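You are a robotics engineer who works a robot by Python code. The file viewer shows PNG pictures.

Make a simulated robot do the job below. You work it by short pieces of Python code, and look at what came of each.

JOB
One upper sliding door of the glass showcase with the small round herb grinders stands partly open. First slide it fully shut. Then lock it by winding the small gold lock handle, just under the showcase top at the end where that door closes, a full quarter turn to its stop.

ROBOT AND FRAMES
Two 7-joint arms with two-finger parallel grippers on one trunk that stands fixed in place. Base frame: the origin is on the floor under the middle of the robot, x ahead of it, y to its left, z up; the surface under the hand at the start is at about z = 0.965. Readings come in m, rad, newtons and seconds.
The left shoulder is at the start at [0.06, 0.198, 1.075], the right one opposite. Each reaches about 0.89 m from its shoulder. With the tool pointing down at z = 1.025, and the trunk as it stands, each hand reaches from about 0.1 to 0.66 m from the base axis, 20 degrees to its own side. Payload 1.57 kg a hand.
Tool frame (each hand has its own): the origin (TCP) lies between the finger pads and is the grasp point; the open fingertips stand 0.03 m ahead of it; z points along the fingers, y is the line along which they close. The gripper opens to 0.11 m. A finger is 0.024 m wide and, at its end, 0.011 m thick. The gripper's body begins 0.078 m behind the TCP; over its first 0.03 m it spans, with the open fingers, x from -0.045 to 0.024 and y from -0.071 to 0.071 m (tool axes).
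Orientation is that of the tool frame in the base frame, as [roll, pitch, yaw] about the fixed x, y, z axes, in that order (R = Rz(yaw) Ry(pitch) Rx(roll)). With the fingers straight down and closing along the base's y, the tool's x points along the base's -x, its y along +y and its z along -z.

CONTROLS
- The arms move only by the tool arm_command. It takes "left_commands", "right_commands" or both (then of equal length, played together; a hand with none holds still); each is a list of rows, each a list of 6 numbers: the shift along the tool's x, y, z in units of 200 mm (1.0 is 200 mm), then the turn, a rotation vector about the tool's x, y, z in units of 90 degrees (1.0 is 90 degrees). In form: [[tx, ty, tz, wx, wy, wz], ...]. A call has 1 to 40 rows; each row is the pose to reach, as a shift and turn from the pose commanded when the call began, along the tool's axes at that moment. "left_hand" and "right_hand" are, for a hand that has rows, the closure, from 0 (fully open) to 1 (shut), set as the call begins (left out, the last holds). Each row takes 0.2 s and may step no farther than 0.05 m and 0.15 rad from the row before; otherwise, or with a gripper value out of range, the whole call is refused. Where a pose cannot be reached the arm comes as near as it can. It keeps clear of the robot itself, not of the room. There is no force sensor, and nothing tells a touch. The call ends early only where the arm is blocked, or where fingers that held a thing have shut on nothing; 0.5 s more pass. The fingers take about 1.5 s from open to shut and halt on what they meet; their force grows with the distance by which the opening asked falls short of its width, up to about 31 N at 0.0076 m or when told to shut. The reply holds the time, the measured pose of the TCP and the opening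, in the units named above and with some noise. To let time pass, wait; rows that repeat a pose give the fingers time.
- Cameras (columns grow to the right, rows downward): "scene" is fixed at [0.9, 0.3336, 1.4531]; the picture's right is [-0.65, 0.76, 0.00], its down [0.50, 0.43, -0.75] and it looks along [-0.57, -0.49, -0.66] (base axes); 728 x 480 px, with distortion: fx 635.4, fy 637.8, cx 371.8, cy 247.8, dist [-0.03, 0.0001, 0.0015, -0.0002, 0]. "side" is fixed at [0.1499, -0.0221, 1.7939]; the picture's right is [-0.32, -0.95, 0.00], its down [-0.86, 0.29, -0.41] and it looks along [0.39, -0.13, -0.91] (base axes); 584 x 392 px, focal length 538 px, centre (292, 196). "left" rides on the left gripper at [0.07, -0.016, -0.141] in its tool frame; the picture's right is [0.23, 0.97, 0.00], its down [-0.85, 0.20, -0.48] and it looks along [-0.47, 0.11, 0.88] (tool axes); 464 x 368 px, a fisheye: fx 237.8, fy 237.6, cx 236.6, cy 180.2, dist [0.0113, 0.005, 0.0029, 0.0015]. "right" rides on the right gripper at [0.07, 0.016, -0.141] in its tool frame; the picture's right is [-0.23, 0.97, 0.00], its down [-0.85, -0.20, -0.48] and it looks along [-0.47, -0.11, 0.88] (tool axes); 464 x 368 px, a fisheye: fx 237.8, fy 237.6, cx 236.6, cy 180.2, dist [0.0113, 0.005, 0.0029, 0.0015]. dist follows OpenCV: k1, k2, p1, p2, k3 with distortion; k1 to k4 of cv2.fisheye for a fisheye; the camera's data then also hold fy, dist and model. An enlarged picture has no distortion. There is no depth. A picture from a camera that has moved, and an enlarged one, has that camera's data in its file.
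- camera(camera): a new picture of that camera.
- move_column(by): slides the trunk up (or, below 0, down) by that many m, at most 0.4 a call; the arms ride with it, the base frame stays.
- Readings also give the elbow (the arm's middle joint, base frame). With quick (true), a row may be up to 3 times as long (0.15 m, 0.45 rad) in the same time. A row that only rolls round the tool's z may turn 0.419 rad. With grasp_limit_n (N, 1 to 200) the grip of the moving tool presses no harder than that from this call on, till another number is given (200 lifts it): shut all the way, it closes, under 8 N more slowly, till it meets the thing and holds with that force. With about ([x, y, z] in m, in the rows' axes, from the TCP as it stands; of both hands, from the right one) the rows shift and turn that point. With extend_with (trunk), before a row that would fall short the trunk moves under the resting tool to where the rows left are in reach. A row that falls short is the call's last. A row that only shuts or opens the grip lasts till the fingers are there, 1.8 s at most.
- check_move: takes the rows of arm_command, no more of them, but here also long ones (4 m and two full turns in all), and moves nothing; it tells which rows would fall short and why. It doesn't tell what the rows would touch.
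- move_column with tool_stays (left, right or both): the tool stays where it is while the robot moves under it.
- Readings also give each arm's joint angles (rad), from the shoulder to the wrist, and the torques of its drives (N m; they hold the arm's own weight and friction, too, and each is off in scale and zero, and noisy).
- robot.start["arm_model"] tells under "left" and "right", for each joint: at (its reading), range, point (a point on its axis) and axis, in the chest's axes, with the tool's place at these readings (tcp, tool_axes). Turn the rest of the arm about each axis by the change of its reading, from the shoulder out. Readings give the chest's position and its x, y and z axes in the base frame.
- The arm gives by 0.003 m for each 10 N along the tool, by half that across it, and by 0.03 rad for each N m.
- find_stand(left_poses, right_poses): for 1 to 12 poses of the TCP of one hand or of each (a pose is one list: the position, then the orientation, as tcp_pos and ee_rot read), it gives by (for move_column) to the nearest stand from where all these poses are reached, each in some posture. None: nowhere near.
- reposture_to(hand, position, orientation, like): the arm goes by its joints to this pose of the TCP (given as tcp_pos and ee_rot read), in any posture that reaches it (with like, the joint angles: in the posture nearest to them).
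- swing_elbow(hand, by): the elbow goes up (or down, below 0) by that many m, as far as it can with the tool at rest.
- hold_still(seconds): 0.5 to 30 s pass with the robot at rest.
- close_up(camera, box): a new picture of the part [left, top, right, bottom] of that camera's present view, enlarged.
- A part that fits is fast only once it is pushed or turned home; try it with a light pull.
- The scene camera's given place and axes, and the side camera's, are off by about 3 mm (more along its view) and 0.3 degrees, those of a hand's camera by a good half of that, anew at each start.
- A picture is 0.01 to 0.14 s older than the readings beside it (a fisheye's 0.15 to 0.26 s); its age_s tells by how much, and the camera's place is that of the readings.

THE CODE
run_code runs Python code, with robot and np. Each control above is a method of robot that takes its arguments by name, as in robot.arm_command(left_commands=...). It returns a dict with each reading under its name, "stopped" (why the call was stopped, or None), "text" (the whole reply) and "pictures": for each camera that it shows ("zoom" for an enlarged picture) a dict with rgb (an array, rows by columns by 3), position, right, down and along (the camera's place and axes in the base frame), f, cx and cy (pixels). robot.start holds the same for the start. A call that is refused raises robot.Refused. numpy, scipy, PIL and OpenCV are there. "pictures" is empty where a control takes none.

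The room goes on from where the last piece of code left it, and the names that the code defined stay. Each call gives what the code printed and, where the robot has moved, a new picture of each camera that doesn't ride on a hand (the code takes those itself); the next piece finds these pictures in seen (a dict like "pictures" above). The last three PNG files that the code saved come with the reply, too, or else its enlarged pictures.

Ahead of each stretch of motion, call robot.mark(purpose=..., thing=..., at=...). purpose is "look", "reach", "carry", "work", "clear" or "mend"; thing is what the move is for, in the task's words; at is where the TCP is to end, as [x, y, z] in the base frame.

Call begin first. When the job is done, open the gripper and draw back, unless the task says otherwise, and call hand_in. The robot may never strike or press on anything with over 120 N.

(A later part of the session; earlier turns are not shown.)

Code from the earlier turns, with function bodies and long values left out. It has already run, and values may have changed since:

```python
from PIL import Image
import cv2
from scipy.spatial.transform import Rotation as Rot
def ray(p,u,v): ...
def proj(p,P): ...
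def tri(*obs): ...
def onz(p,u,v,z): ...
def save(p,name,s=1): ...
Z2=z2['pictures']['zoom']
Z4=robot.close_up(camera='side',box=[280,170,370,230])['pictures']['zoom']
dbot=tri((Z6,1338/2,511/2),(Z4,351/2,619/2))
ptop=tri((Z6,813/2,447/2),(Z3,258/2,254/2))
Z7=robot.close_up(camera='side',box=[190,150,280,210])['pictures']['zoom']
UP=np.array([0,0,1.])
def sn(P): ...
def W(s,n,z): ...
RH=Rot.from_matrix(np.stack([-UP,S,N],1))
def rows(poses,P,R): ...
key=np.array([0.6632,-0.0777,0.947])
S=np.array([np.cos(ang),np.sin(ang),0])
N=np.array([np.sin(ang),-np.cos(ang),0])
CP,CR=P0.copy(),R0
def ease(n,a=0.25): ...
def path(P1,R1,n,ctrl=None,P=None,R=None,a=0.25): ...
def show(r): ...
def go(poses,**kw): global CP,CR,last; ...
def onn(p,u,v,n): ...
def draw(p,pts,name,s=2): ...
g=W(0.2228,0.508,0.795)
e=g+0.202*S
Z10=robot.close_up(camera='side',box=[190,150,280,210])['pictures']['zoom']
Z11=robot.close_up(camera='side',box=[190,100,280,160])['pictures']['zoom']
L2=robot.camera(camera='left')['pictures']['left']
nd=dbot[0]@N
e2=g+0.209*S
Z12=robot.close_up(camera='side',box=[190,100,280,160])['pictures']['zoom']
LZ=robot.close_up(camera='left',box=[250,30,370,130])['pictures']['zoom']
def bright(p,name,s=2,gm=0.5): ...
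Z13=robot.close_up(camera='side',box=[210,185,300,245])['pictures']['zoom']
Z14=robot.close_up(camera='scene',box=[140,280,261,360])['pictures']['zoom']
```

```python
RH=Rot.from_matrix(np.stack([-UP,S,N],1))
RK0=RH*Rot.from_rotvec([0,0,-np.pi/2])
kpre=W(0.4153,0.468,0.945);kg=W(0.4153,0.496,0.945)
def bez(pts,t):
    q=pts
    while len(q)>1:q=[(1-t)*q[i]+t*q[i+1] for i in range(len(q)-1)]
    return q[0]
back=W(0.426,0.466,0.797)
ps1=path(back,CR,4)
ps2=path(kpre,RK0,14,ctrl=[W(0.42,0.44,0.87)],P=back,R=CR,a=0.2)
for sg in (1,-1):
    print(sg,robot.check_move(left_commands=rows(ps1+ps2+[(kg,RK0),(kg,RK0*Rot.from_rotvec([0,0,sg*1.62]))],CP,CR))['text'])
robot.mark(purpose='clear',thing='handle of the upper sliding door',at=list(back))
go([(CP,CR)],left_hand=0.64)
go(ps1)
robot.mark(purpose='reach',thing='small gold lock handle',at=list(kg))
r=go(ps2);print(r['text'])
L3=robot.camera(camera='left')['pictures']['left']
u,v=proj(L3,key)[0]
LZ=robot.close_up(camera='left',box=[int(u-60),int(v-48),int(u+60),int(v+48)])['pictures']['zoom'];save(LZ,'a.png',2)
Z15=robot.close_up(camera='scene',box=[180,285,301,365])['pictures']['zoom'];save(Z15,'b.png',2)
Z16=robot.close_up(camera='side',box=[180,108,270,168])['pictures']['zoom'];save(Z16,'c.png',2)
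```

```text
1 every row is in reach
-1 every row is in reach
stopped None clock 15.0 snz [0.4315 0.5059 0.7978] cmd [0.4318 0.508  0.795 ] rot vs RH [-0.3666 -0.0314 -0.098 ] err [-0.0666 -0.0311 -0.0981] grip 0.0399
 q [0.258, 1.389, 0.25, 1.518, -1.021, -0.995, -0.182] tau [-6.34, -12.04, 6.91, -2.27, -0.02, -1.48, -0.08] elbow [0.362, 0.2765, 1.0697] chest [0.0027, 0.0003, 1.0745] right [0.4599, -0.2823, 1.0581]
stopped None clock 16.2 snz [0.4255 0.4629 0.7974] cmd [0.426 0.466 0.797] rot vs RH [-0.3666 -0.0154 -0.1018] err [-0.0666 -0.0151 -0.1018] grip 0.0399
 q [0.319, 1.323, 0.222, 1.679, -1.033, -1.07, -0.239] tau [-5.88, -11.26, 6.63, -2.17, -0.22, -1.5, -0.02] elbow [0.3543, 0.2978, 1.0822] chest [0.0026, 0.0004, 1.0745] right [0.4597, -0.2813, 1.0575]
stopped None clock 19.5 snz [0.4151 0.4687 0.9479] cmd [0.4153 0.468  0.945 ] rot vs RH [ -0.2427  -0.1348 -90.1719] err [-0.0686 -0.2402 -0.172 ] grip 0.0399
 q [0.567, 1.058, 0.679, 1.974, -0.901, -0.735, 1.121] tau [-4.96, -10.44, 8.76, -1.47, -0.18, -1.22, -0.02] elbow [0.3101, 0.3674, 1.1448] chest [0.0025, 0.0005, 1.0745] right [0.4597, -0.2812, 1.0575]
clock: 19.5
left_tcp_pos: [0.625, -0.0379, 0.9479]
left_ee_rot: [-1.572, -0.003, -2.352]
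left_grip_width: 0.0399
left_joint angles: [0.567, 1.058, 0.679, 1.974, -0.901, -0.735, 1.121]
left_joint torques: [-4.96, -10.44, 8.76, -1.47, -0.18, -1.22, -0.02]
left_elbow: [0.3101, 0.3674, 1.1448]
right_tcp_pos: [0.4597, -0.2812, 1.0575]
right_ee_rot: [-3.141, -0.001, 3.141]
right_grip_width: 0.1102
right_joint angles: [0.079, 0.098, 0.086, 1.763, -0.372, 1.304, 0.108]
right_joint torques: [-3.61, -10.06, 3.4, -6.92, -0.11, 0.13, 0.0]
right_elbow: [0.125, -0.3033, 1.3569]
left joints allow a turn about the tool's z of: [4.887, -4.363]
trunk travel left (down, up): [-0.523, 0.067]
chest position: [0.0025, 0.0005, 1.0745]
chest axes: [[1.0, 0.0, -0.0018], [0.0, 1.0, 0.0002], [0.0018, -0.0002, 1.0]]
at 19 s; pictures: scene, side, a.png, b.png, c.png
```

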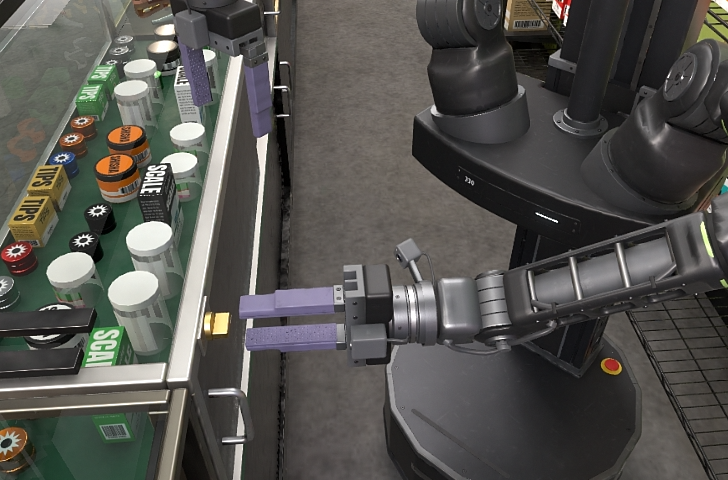

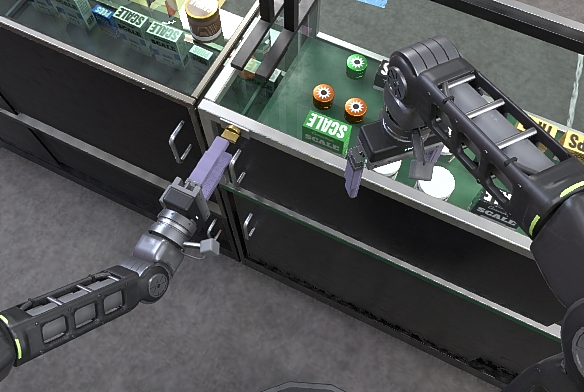

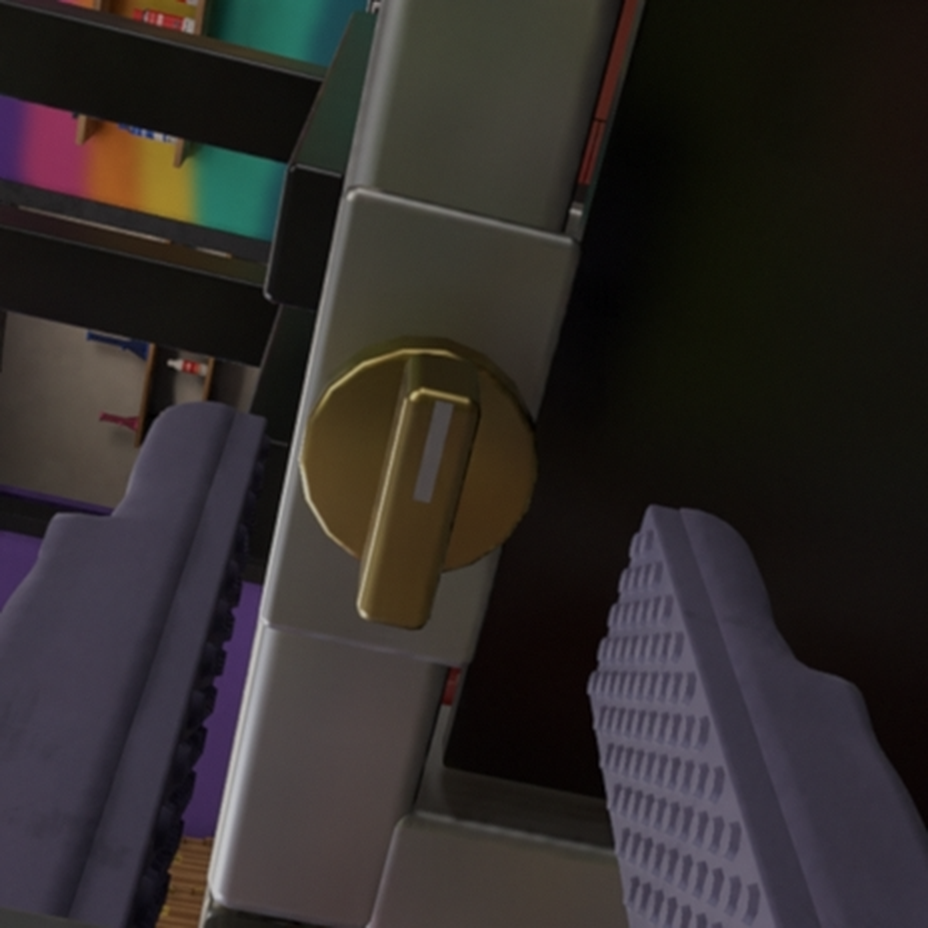

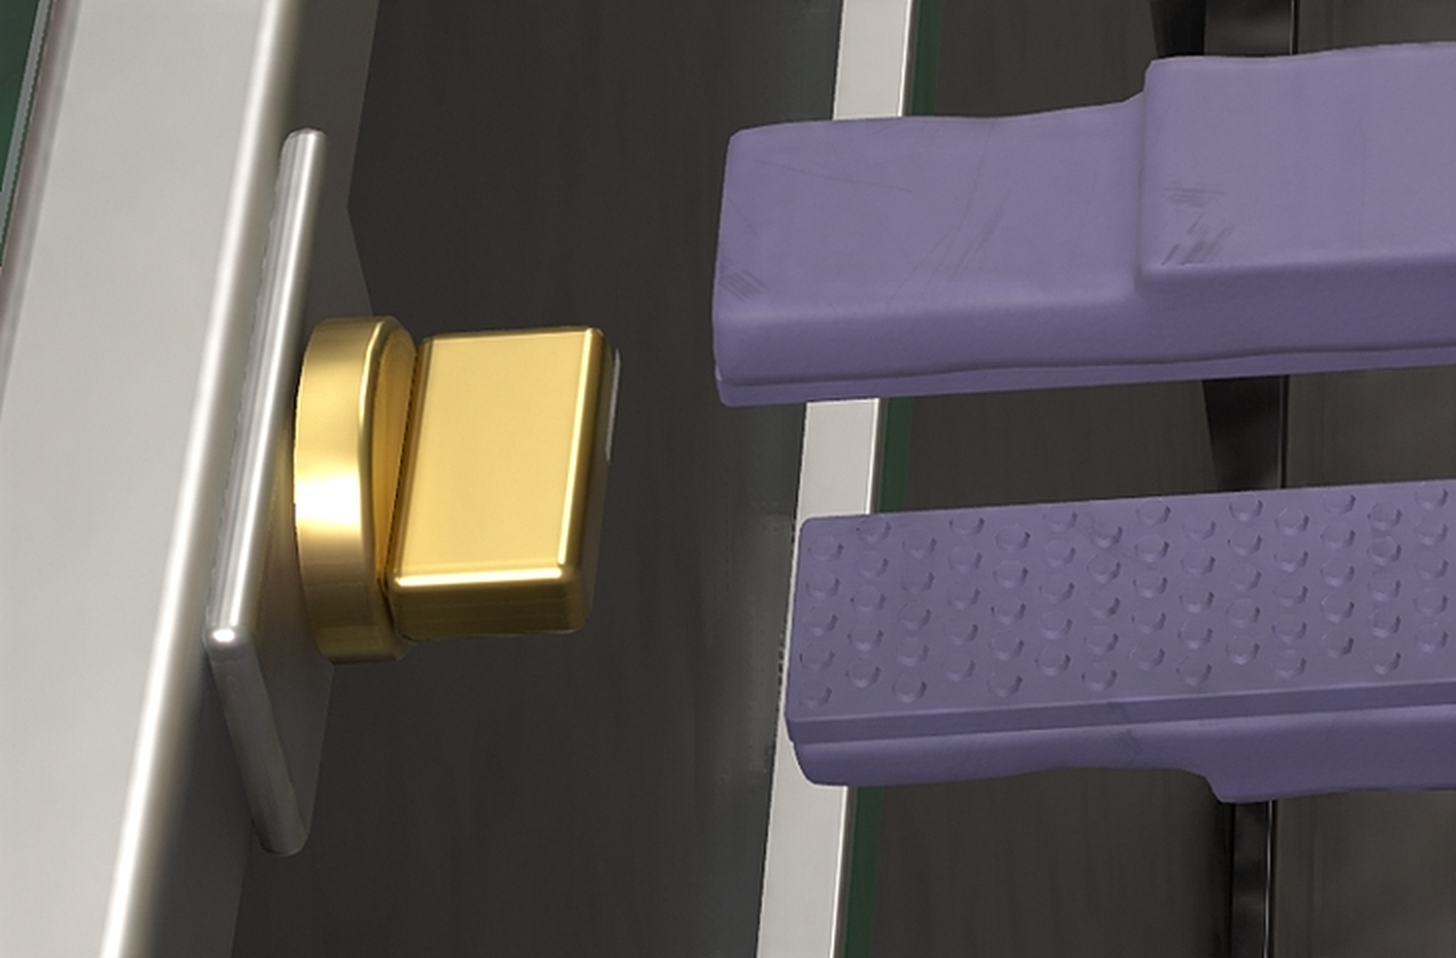

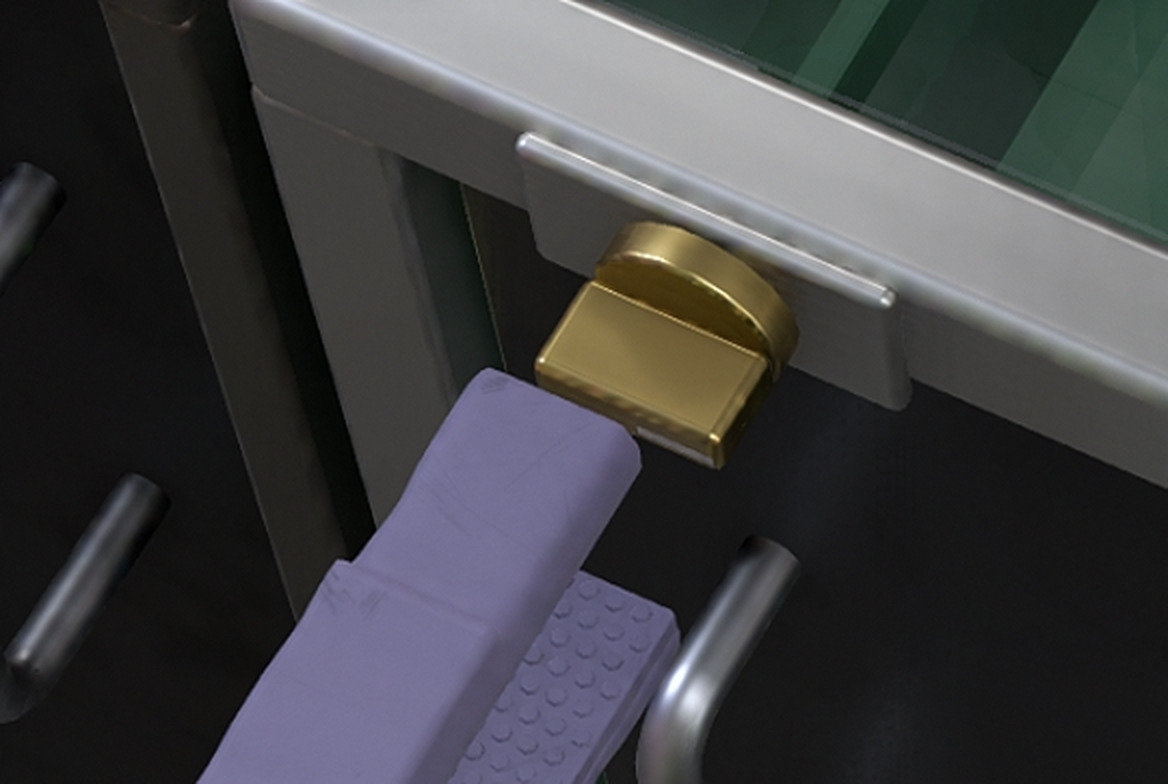

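```python
def T(*o):
    X,e=tri(*[(p,u/2,v/2) for p,u,v in o]);return sn(X),e
print('lower pad corner -s',T((Z15,802,519),(Z16,673,610),(LZ,648,505)),T((Z15,802,519),(Z16,673,610)))
print('mark inner',T((Z15,609,458),(Z16,636,433),(LZ,423,501)),T((Z15,609,458),(Z16,636,433)))
print('mark outer',T((Z15,617,350),(Z16,713,462),(LZ,443,403)),T((Z15,617,350),(Z16,713,462)))
print('hand cam: tips',sn(onn(LZ,648/2,505/2,0.5017)),sn(onn(LZ,266/2,417/2,0.5017)))
print('hand cam: key face',[sn(onn(LZ,u/2,v/2,0.5165)) for u,v in [(443,394),(394,626),(408,390),(481,402),(357,615),(430,628)]])
print('scene: pad',sn(onz(Z15,802/2,519/2,0.9262)),sn(onz(Z15,786/2,722/2,0.9262)))
print('scene: key top',[sn(onz(Z15,u/2,v/2,0.9512)) for u,v in [(420,339),(604,328),(388,582),(574,576)]])
print('root',sn(onn(Z16,770/2,550/2,nd)))
```

```text
lower pad corner -s (array([0.4024, 0.5006, 0.9286]), [0.0007, 0.002, 0.0018]) (array([0.4011, 0.5013, 0.9261]), [0.0, 0.0])
mark inner (array([0.4128, 0.5136, 0.9505]), [0.0013, 0.0021, 0.0018]) (array([0.4117, 0.5145, 0.9474]), [0.0002, 0.0002])
mark outer (array([0.4008, 0.5139, 0.9511]), [0.0011, 0.0021, 0.0019]) (array([0.3996, 0.5148, 0.9483]), [0.0001, 0.0001])
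hand cam: tips [0.4042 0.5017 0.9294] [0.4041 0.5017 0.971 ]
hand cam: key face [array([0.4018, 0.5165, 0.9525]), array([0.431 , 0.5165, 0.9516]), array([0.4023, 0.5165, 0.9565]), array([0.4017, 0.5165, 0.9482]), array([0.4306, 0.5165, 0.9563]), array([0.4303, 0.5165, 0.9474])]
scene: pad [0.4012 0.5013 0.9262] [0.4251 0.501  0.9262]
scene: key top [array([0.3995, 0.5319, 0.9512]), array([0.3995, 0.5156, 0.9512]), array([0.428 , 0.5316, 0.9512]), array([0.4286, 0.5157, 0.9512])]
root [0.4232 0.5545 0.8411]
at 19 s; pictures: none, as the robot has not moved
```

```python
kg=W(0.4158,0.4958,0.9464)
robot.mark(purpose='reach',thing='small gold lock handle',at=list(kg))
go(path(kg,RK0,4))
r=go([(kg,RK0)],left_hand=1.0,grasp_limit_n=20)
Z17=robot.close_up(camera='scene',box=[180,285,301,365])['pictures']['zoom'];save(Z17,'a.png')
if 0.004<r['left_grip_width']<0.012:
    robot.mark(purpose='work',thing='small gold lock handle',at=list(kg))
    r=go([(kg,RK0*Rot.from_rotvec([0,0,np.radians(a)])) for a in (3,7)])
    Z18=robot.close_up(camera='scene',box=[180,285,301,365])['pictures']['zoom'];save(Z18,'b.png')
    L3=robot.camera(camera='left')['pictures']['left']
    u,v=proj(L3,key)[0];kb=[int(u-60),int(v-48),int(u+60),int(v+48)]
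    LZ=robot.close_up(camera='left',box=kb)['pictures']['zoom'];save(LZ,'c.png',2)
```

```text
stopped None clock 20.5 snz [0.4164 0.4966 0.948 ] cmd [0.4158 0.4958 0.9464] rot vs RH [  0.027   -0.135  -90.2864] err [ 0.1031 -0.0687 -0.2864] grip 0.0399
 q [0.51, 1.103, 0.682, 1.883, -0.881, -0.7, 1.122] tau [-5.62, -10.98, 8.84, -1.69, -0.17, -1.37, -0.07] elbow [0.3193, 0.3525, 1.1416] chest [0.0027, 0.0004, 1.0745] right [0.4598, -0.2813, 1.0574]
stopped None clock 22.7 snz [0.4169 0.4961 0.9487] cmd [0.4158 0.4958 0.9464] rot vs RH [ -0.243    0.1353 -89.9427] err [-0.2409 -0.0686  0.0572] grip 0.0092
 q [0.508, 1.1, 0.682, 1.885, -0.88, -0.698, 1.121] tau [-6.12, -10.27, 8.75, -1.13, -0.33, -1.04, -0.05] elbow [0.3207, 0.3471, 1.1409] chest [0.0027, 0.0005, 1.0745] right [0.4598, -0.2812, 1.0575]
stopped None clock 23.8 snz [0.4163 0.4961 0.9487] cmd [0.4158 0.4958 0.9464] rot vs RH [ -0.2518  -0.2096 -83.9838] err [-0.0454 -0.2956 -0.984 ] grip 0.0113
 q [0.483, 1.084, 0.654, 1.887, -0.871, -0.723, 1.033] tau [-7.08, -10.71, 8.79, -0.98, -0.89, -0.92, -0.41] elbow [0.3237, 0.3444, 1.1491] chest [0.0029, 0.0005, 1.0745] right [0.4598, -0.2811, 1.0575]
at 24 s; pictures: scene, side, a.png, b.png, c.png
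```

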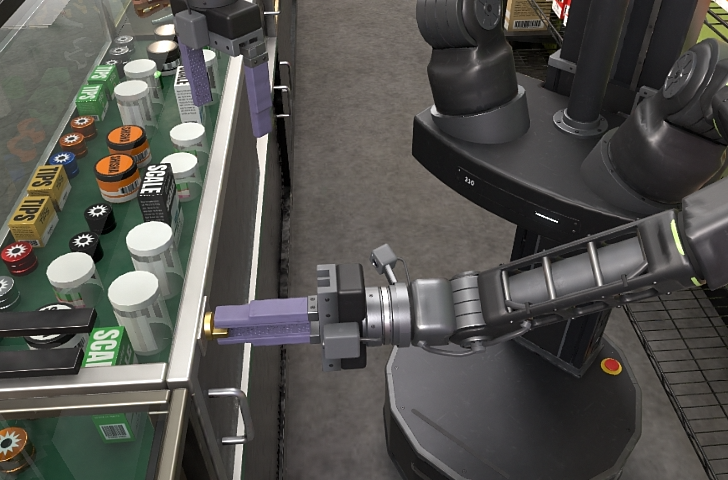

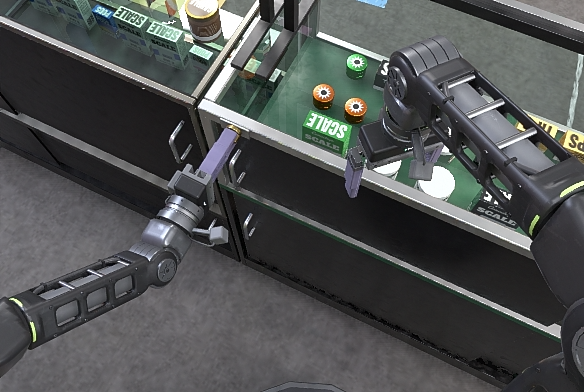

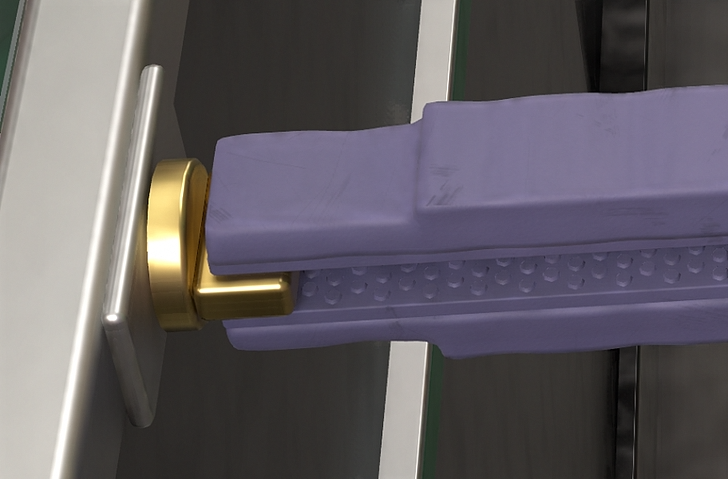

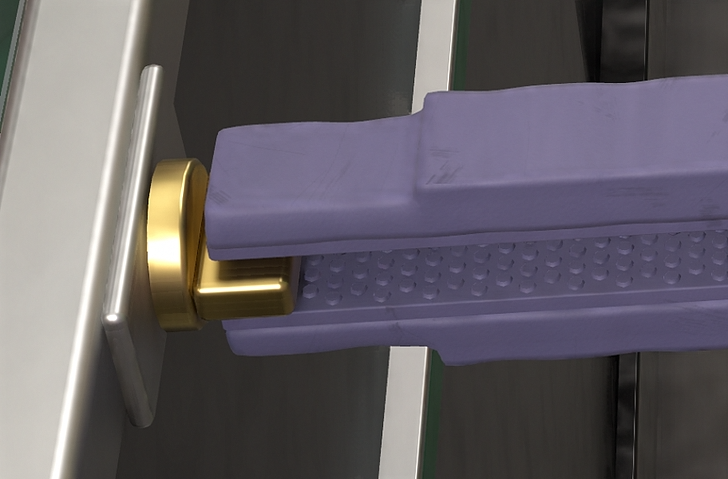

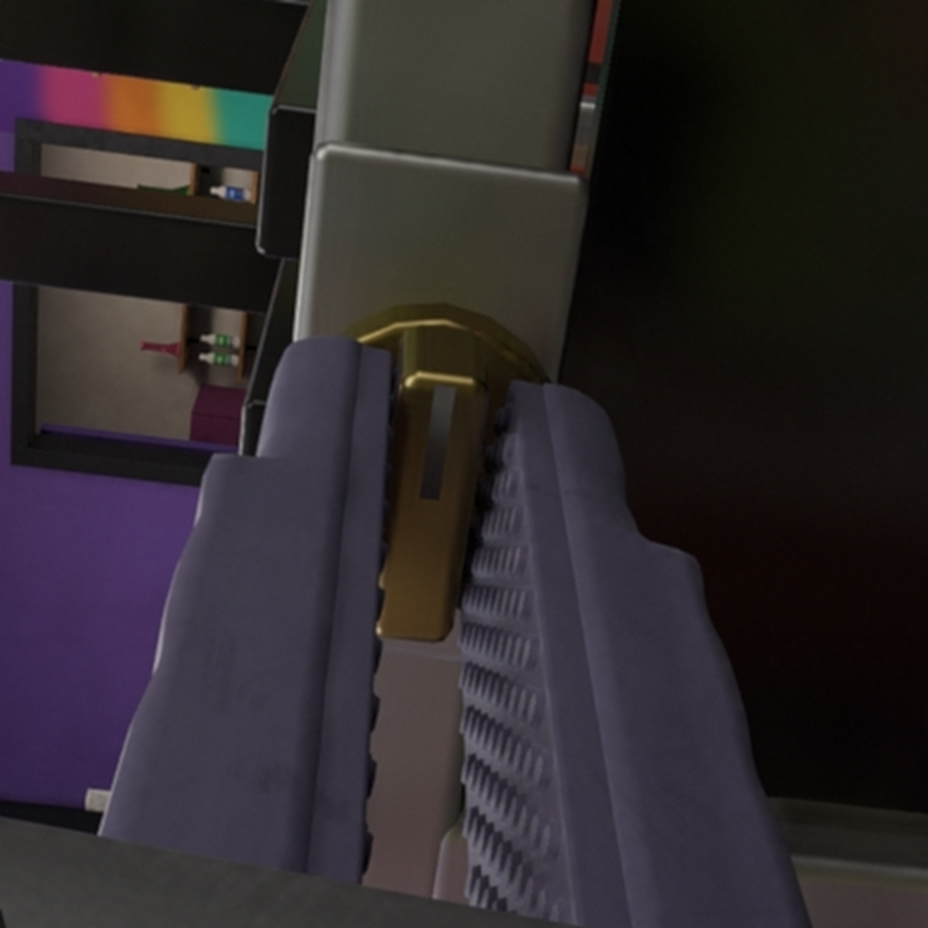

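```python
def RK(a): return RK0*Rot.from_rotvec([0,0,np.radians(a)])
robot.mark(purpose='work',thing='small gold lock handle',at=list(kg))
r=go([(kg,RK(a)) for a in (2,-4,-10)])
Z19=robot.close_up(camera='scene',box=[180,285,301,365])['pictures']['zoom'];save(Z19,'a.png')
LZ=robot.close_up(camera='left',box=kb)['pictures']['zoom'];save(LZ,'b.png',2)
print(robot.check_move(left_commands=rows(path(kg,RK(-95),10),CP,CR))['text'])
```

```text
stopped None clock 24.9 snz [0.4154 0.496  0.9501] cmd [0.4158 0.4958 0.9464] rot vs RH [ -0.0167  -0.0995 -99.9121] err [ 0.0575 -0.0674  0.0879] grip 0.0088
 q [0.545, 1.129, 0.73, 1.887, -0.876, -0.67, 1.243] tau [-6.96, -9.35, 9.16, 0.35, -0.58, -0.86, -0.04] elbow [0.3209, 0.3559, 1.1299] chest [0.0029, 0.0006, 1.0746] right [0.4598, -0.2811, 1.0575]
every row is in reach
at 25 s; pictures: scene, side, a.png, b.png
```

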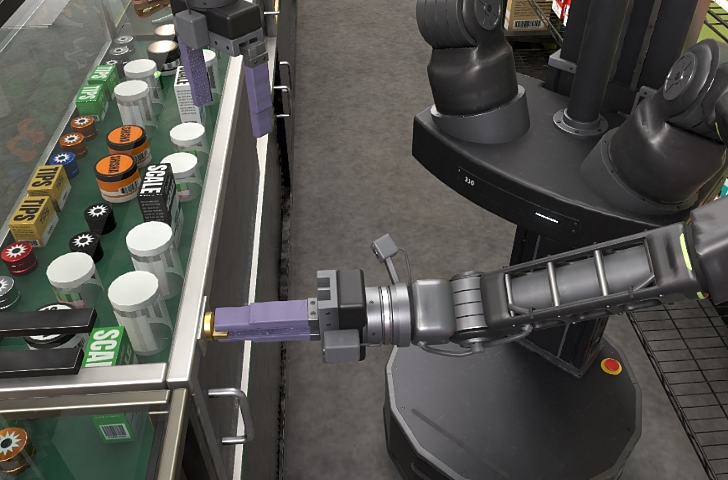

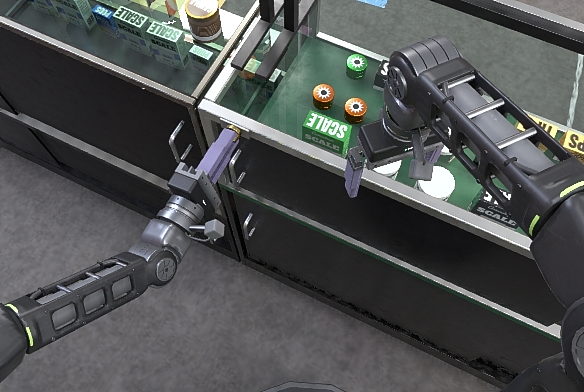

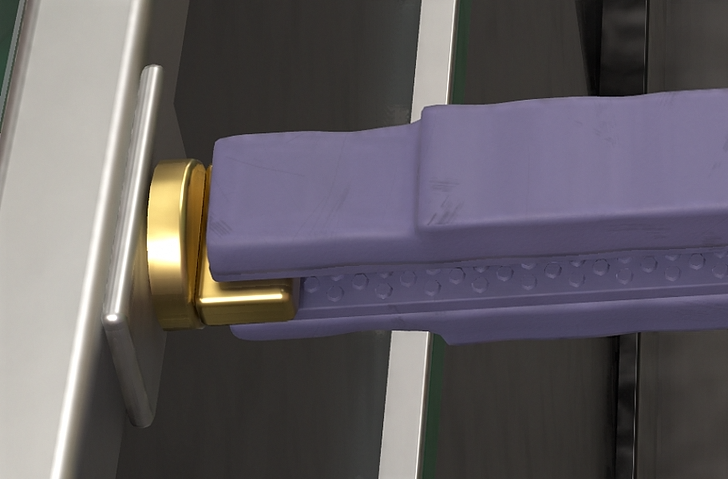

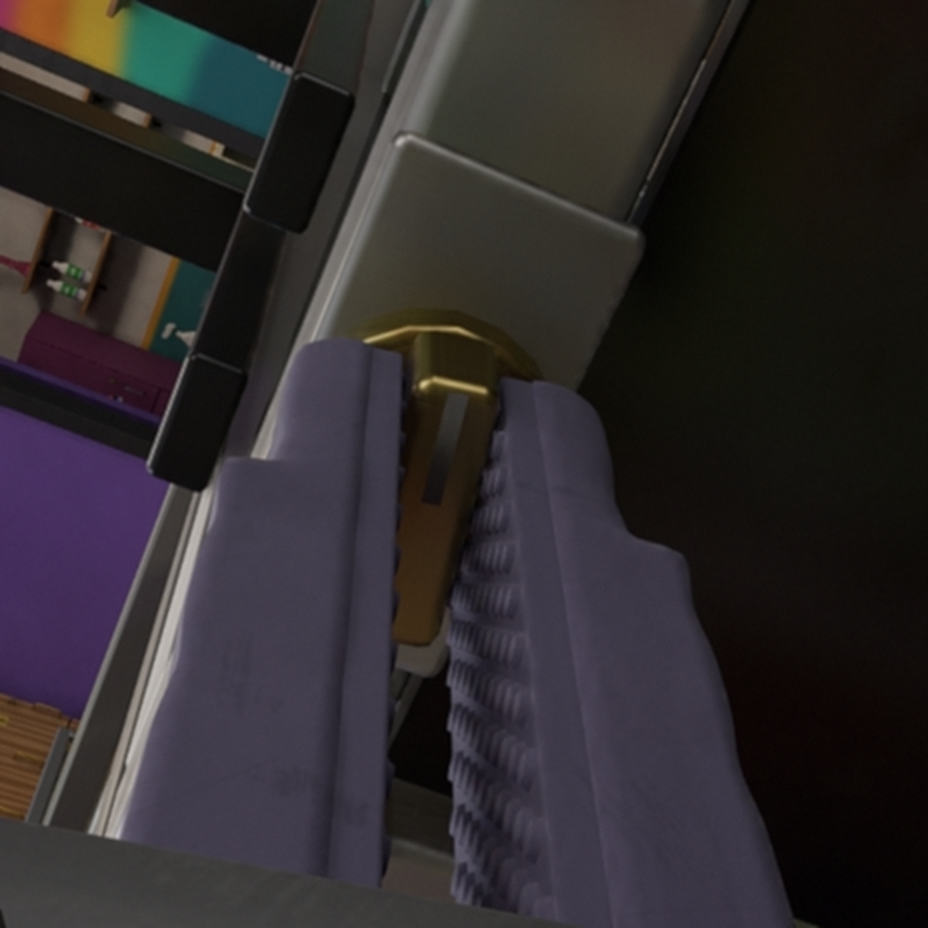

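```python
r=go(path(kg,RK(-94),11,a=0.3));print(r['text'])
Z20=robot.close_up(camera='scene',box=[180,285,301,365])['pictures']['zoom'];save(Z20,'a.png')
LZ=robot.close_up(camera='left',box=kb)['pictures']['zoom'];save(LZ,'b.png',2)
```

```text
stopped None clock 27.8 snz [0.4163 0.4953 0.95  ] cmd [0.4158 0.4958 0.9464] rot vs RH [  0.1711   0.1597 176.8622] err [ 0.1072 -0.1071  0.8624] grip 0.0101
 q [0.829, 1.491, 1.108, 1.887, -0.672, -0.358, 2.079] tau [-6.88, -7.28, 8.87, 4.21, 0.13, 0.43, 0.35] elbow [0.2916, 0.3946, 1.0116] chest [0.0029, 0.0007, 1.0746] right [0.4598, -0.281, 1.0575]
clock: 27.8
left_tcp_pos: [0.6446, -0.0559, 0.95]
left_ee_rot: [1.607, -1.516, 0.751]
left_grip_width: 0.0101
left_joint angles: [0.829, 1.491, 1.108, 1.887, -0.672, -0.358, 2.079]
left_joint torques: [-6.88, -7.28, 8.87, 4.21, 0.13, 0.43, 0.35]
left_elbow: [0.2916, 0.3946, 1.0116]
right_tcp_pos: [0.4598, -0.281, 1.0575]
right_ee_rot: [-3.141, -0.001, 3.141]
right_grip_width: 0.1102
right_joint angles: [0.079, 0.096, 0.086, 1.763, -0.372, 1.304, 0.108]
right_joint torques: [-3.72, -9.36, 3.8, -6.71, -0.05, 0.15, -0.09]
right_elbow: [0.1231, -0.3034, 1.3608]
left joints allow a turn about the tool's z of: [6.283, -2.618]
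trunk travel left (down, up): [-0.523, 0.067]
chest position: [0.0029, 0.0007, 1.0746]
chest axes: [[1.0, 0.0, -0.0021], [0.0, 1.0, 0.0], [0.0021, 0.0, 1.0]]
at 28 s; pictures: scene, side, a.png, b.png
```

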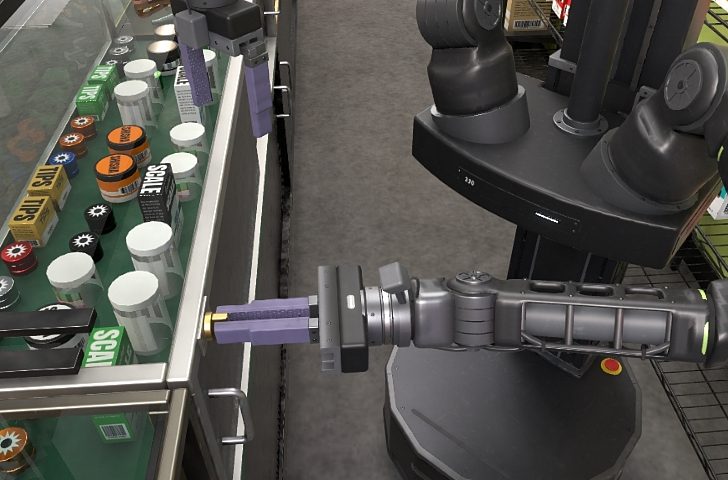

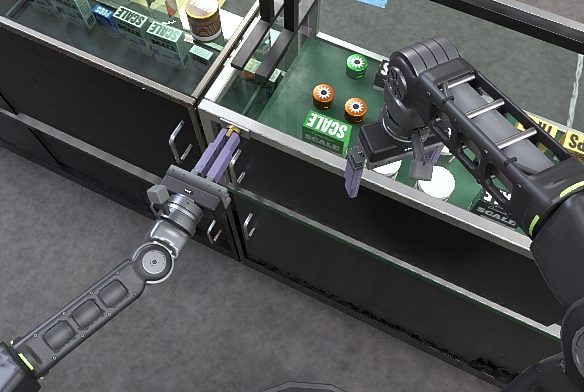

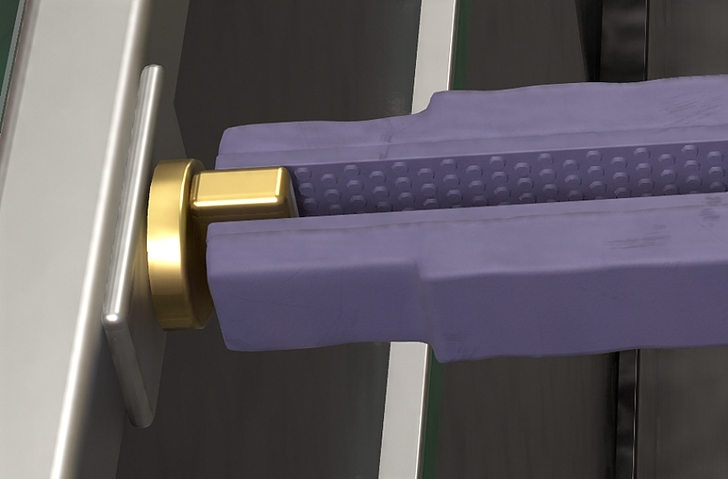

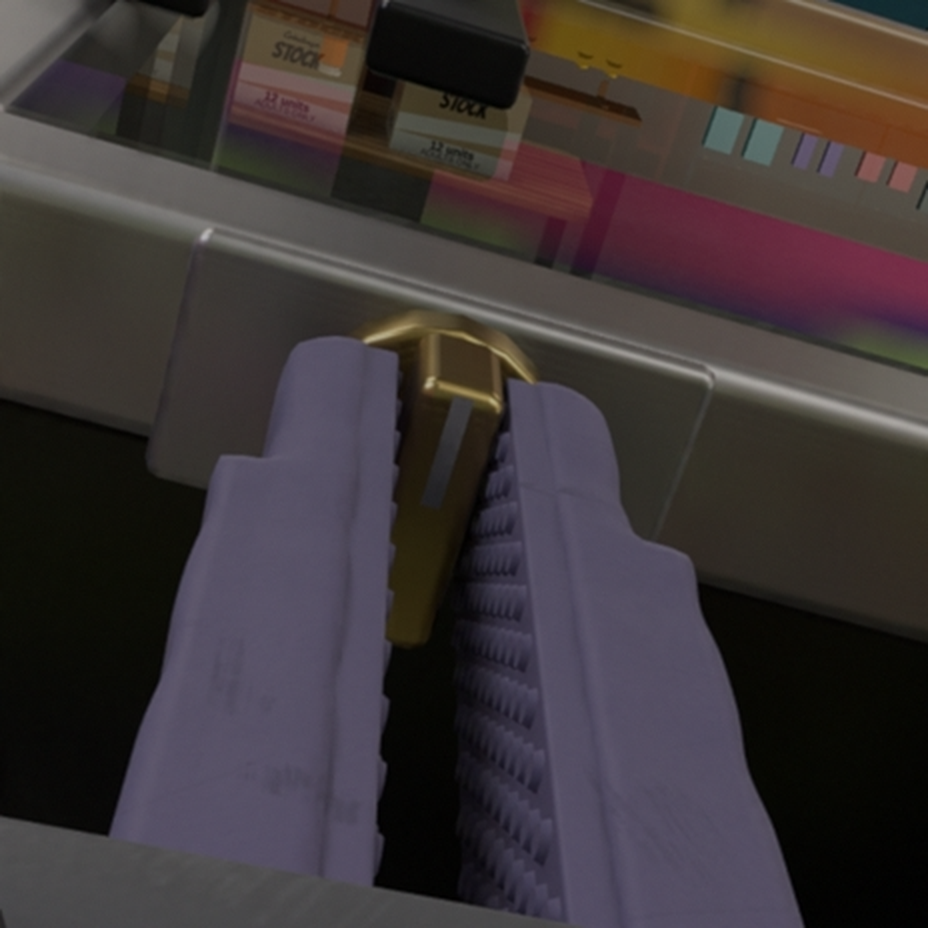

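```python
out=kg-0.11*N+0.01*UP
ps=path(out,CR,7)
c=robot.check_move(left_commands=rows(ps,CP,CR));print(c['text'])
robot.mark(purpose='clear',thing='small gold lock handle',at=list(out))
go([(CP,CR)],left_hand=0.7)
if 'every row' in c['text']: go(ps,left_hand=0.0)
Z21=robot.close_up(camera='scene',box=[140,280,261,360])['pictures']['zoom'];save(Z21,'a.png',2)
Z22=robot.close_up(camera='side',box=[190,100,280,160])['pictures']['zoom'];save(Z22,'b.png',2)
L4=robot.camera(camera='left')['pictures']['left']
u,v=proj(L4,key)[0]
LZ=robot.close_up(camera='left',box=[int(u-50),int(v-40),int(u+50),int(v+40)])['pictures']['zoom'];save(LZ,'c.png',2)
```

```text
every row is in reach
stopped None clock 28.6 snz [0.4142 0.4945 0.9494] cmd [0.4158 0.4958 0.9464] rot vs RH [  0.3635   0.2467 175.8353] err [ 0.1688 -0.231  -0.1642] grip 0.0331
 q [0.831, 1.491, 1.107, 1.892, -0.66, -0.361, 2.084] tau [-5.33, -8.86, 10.05, 1.42, -0.21, -0.72, -0.05] elbow [0.2916, 0.3946, 1.0116] chest [0.0024, 0.0005, 1.0745] right [0.4597, -0.2812, 1.0575]
stopped None clock 30.5 snz [0.4132 0.3851 0.9606] cmd [0.4158 0.3858 0.9564] rot vs RH [  0.2166  -0.0171 175.8887] err [-0.0062 -0.1413 -0.1112] grip 0.1098
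 q [1.187, 1.386, 1.143, 2.229, -0.738, -0.326, 2.103] tau [-3.87, -6.83, 9.03, 2.03, -0.31, -0.67, -0.08] elbow [0.2033, 0.4661, 1.0215] chest [0.0022, 0.0008, 1.0748] right [0.4598, -0.2809, 1.0576]
at 30 s; pictures: scene, side, a.png, b.png, c.png
```

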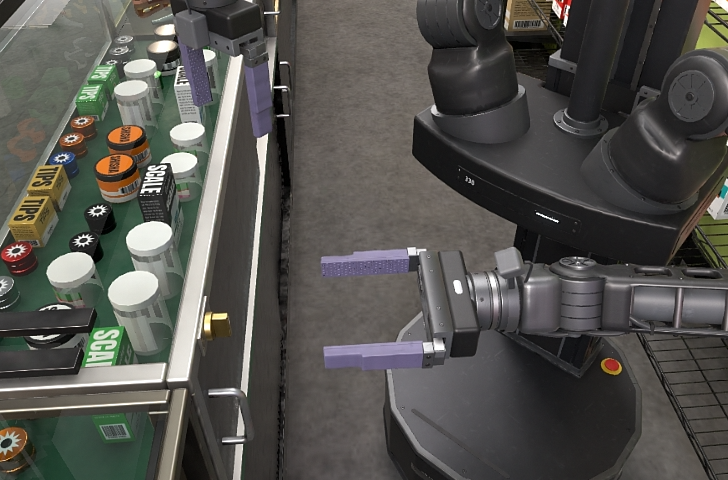

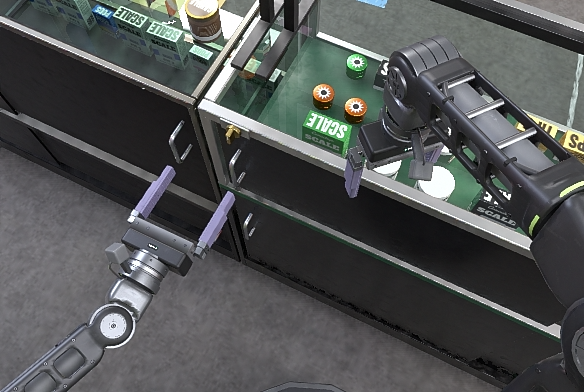

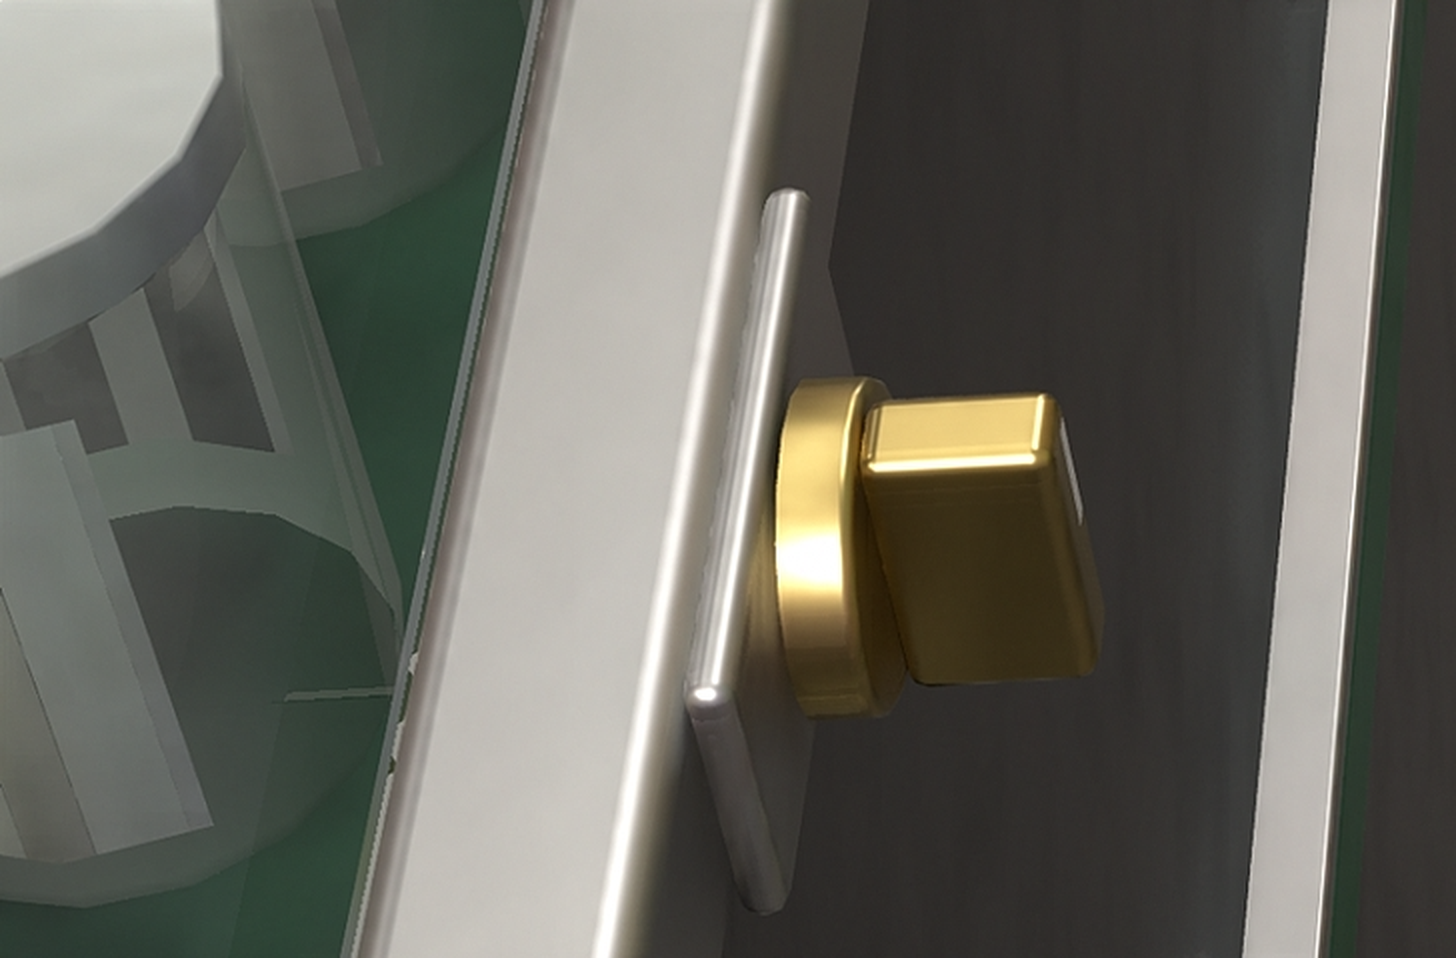

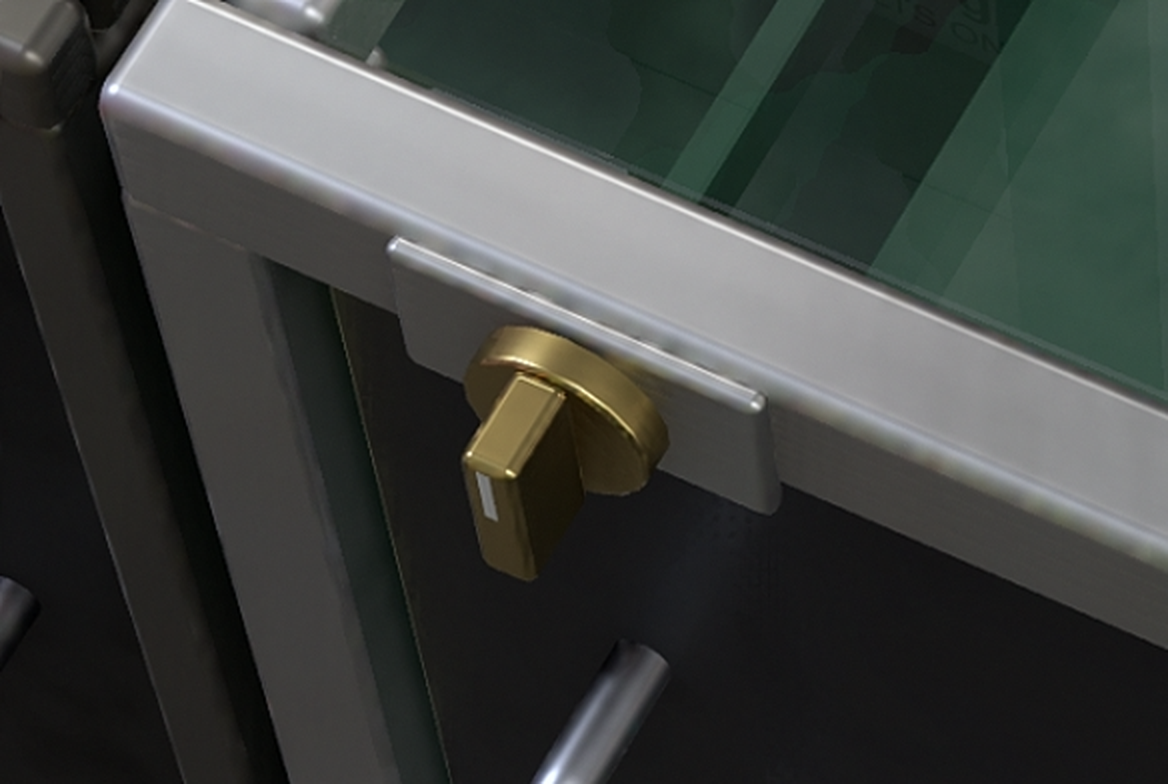

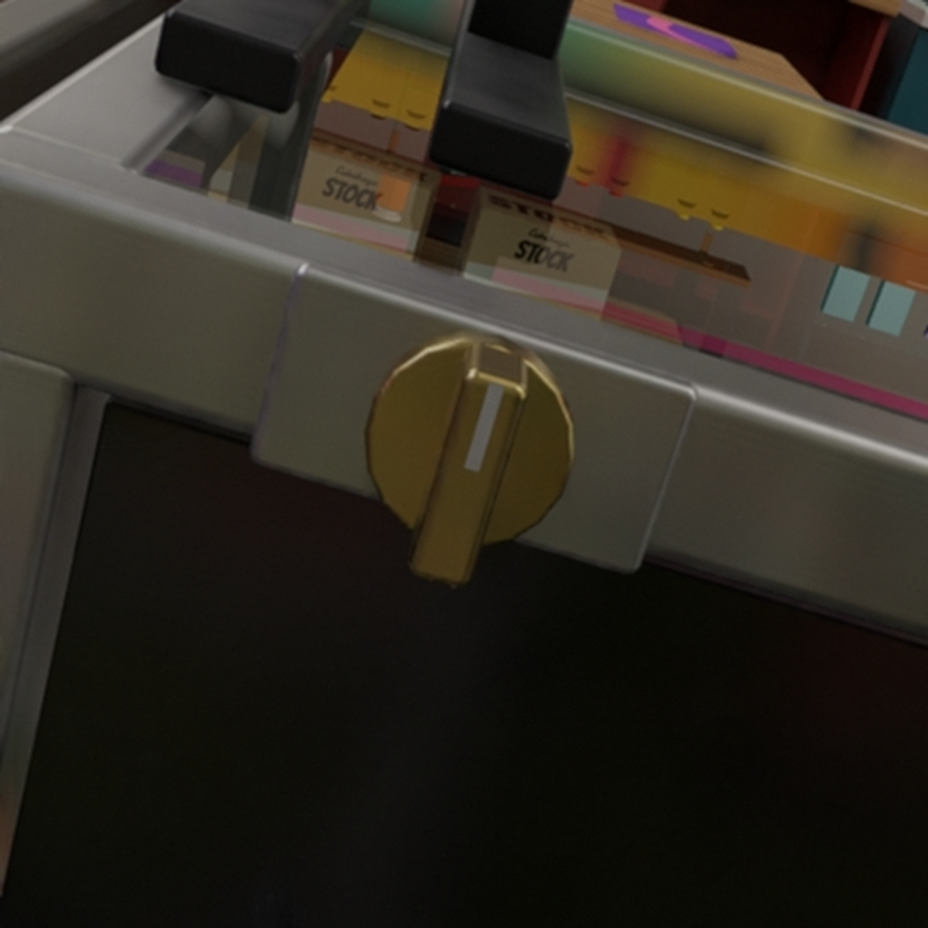

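```python
a=sn(onn(LZ,496/2,385/2,0.516));b=sn(onn(LZ,440/2,580/2,0.516));print('handle from vertical',np.degrees(np.arctan2((a-b)[0],(a-b)[2])))
a=sn(onn(LZ,303/2,267/2,0.541));b=sn(onn(LZ,692/2,389/2,0.541));print('plate tilt',np.degrees(np.arctan2((a-b)[2],(a-b)[0])))
a=sn(onn(Z22,461/2,463/2,0.516));b=sn(onn(Z22,482/2,560/2,0.516));print('side cam',np.degrees(np.arctan2((a-b)[0],(a-b)[2])))
print('door edge',sn(onn(Z22,331/2,289/2,nd)))
```

```text
handle from vertical 0.6519338548079046
plate tilt 0.11818925469819072
side cam -0.03946232019178433
door edge [0.4675 0.5545 0.9155]
at 30 s; pictures: none, as the robot has not moved
```

Request:
hand_in()

```text
Handed in.
```

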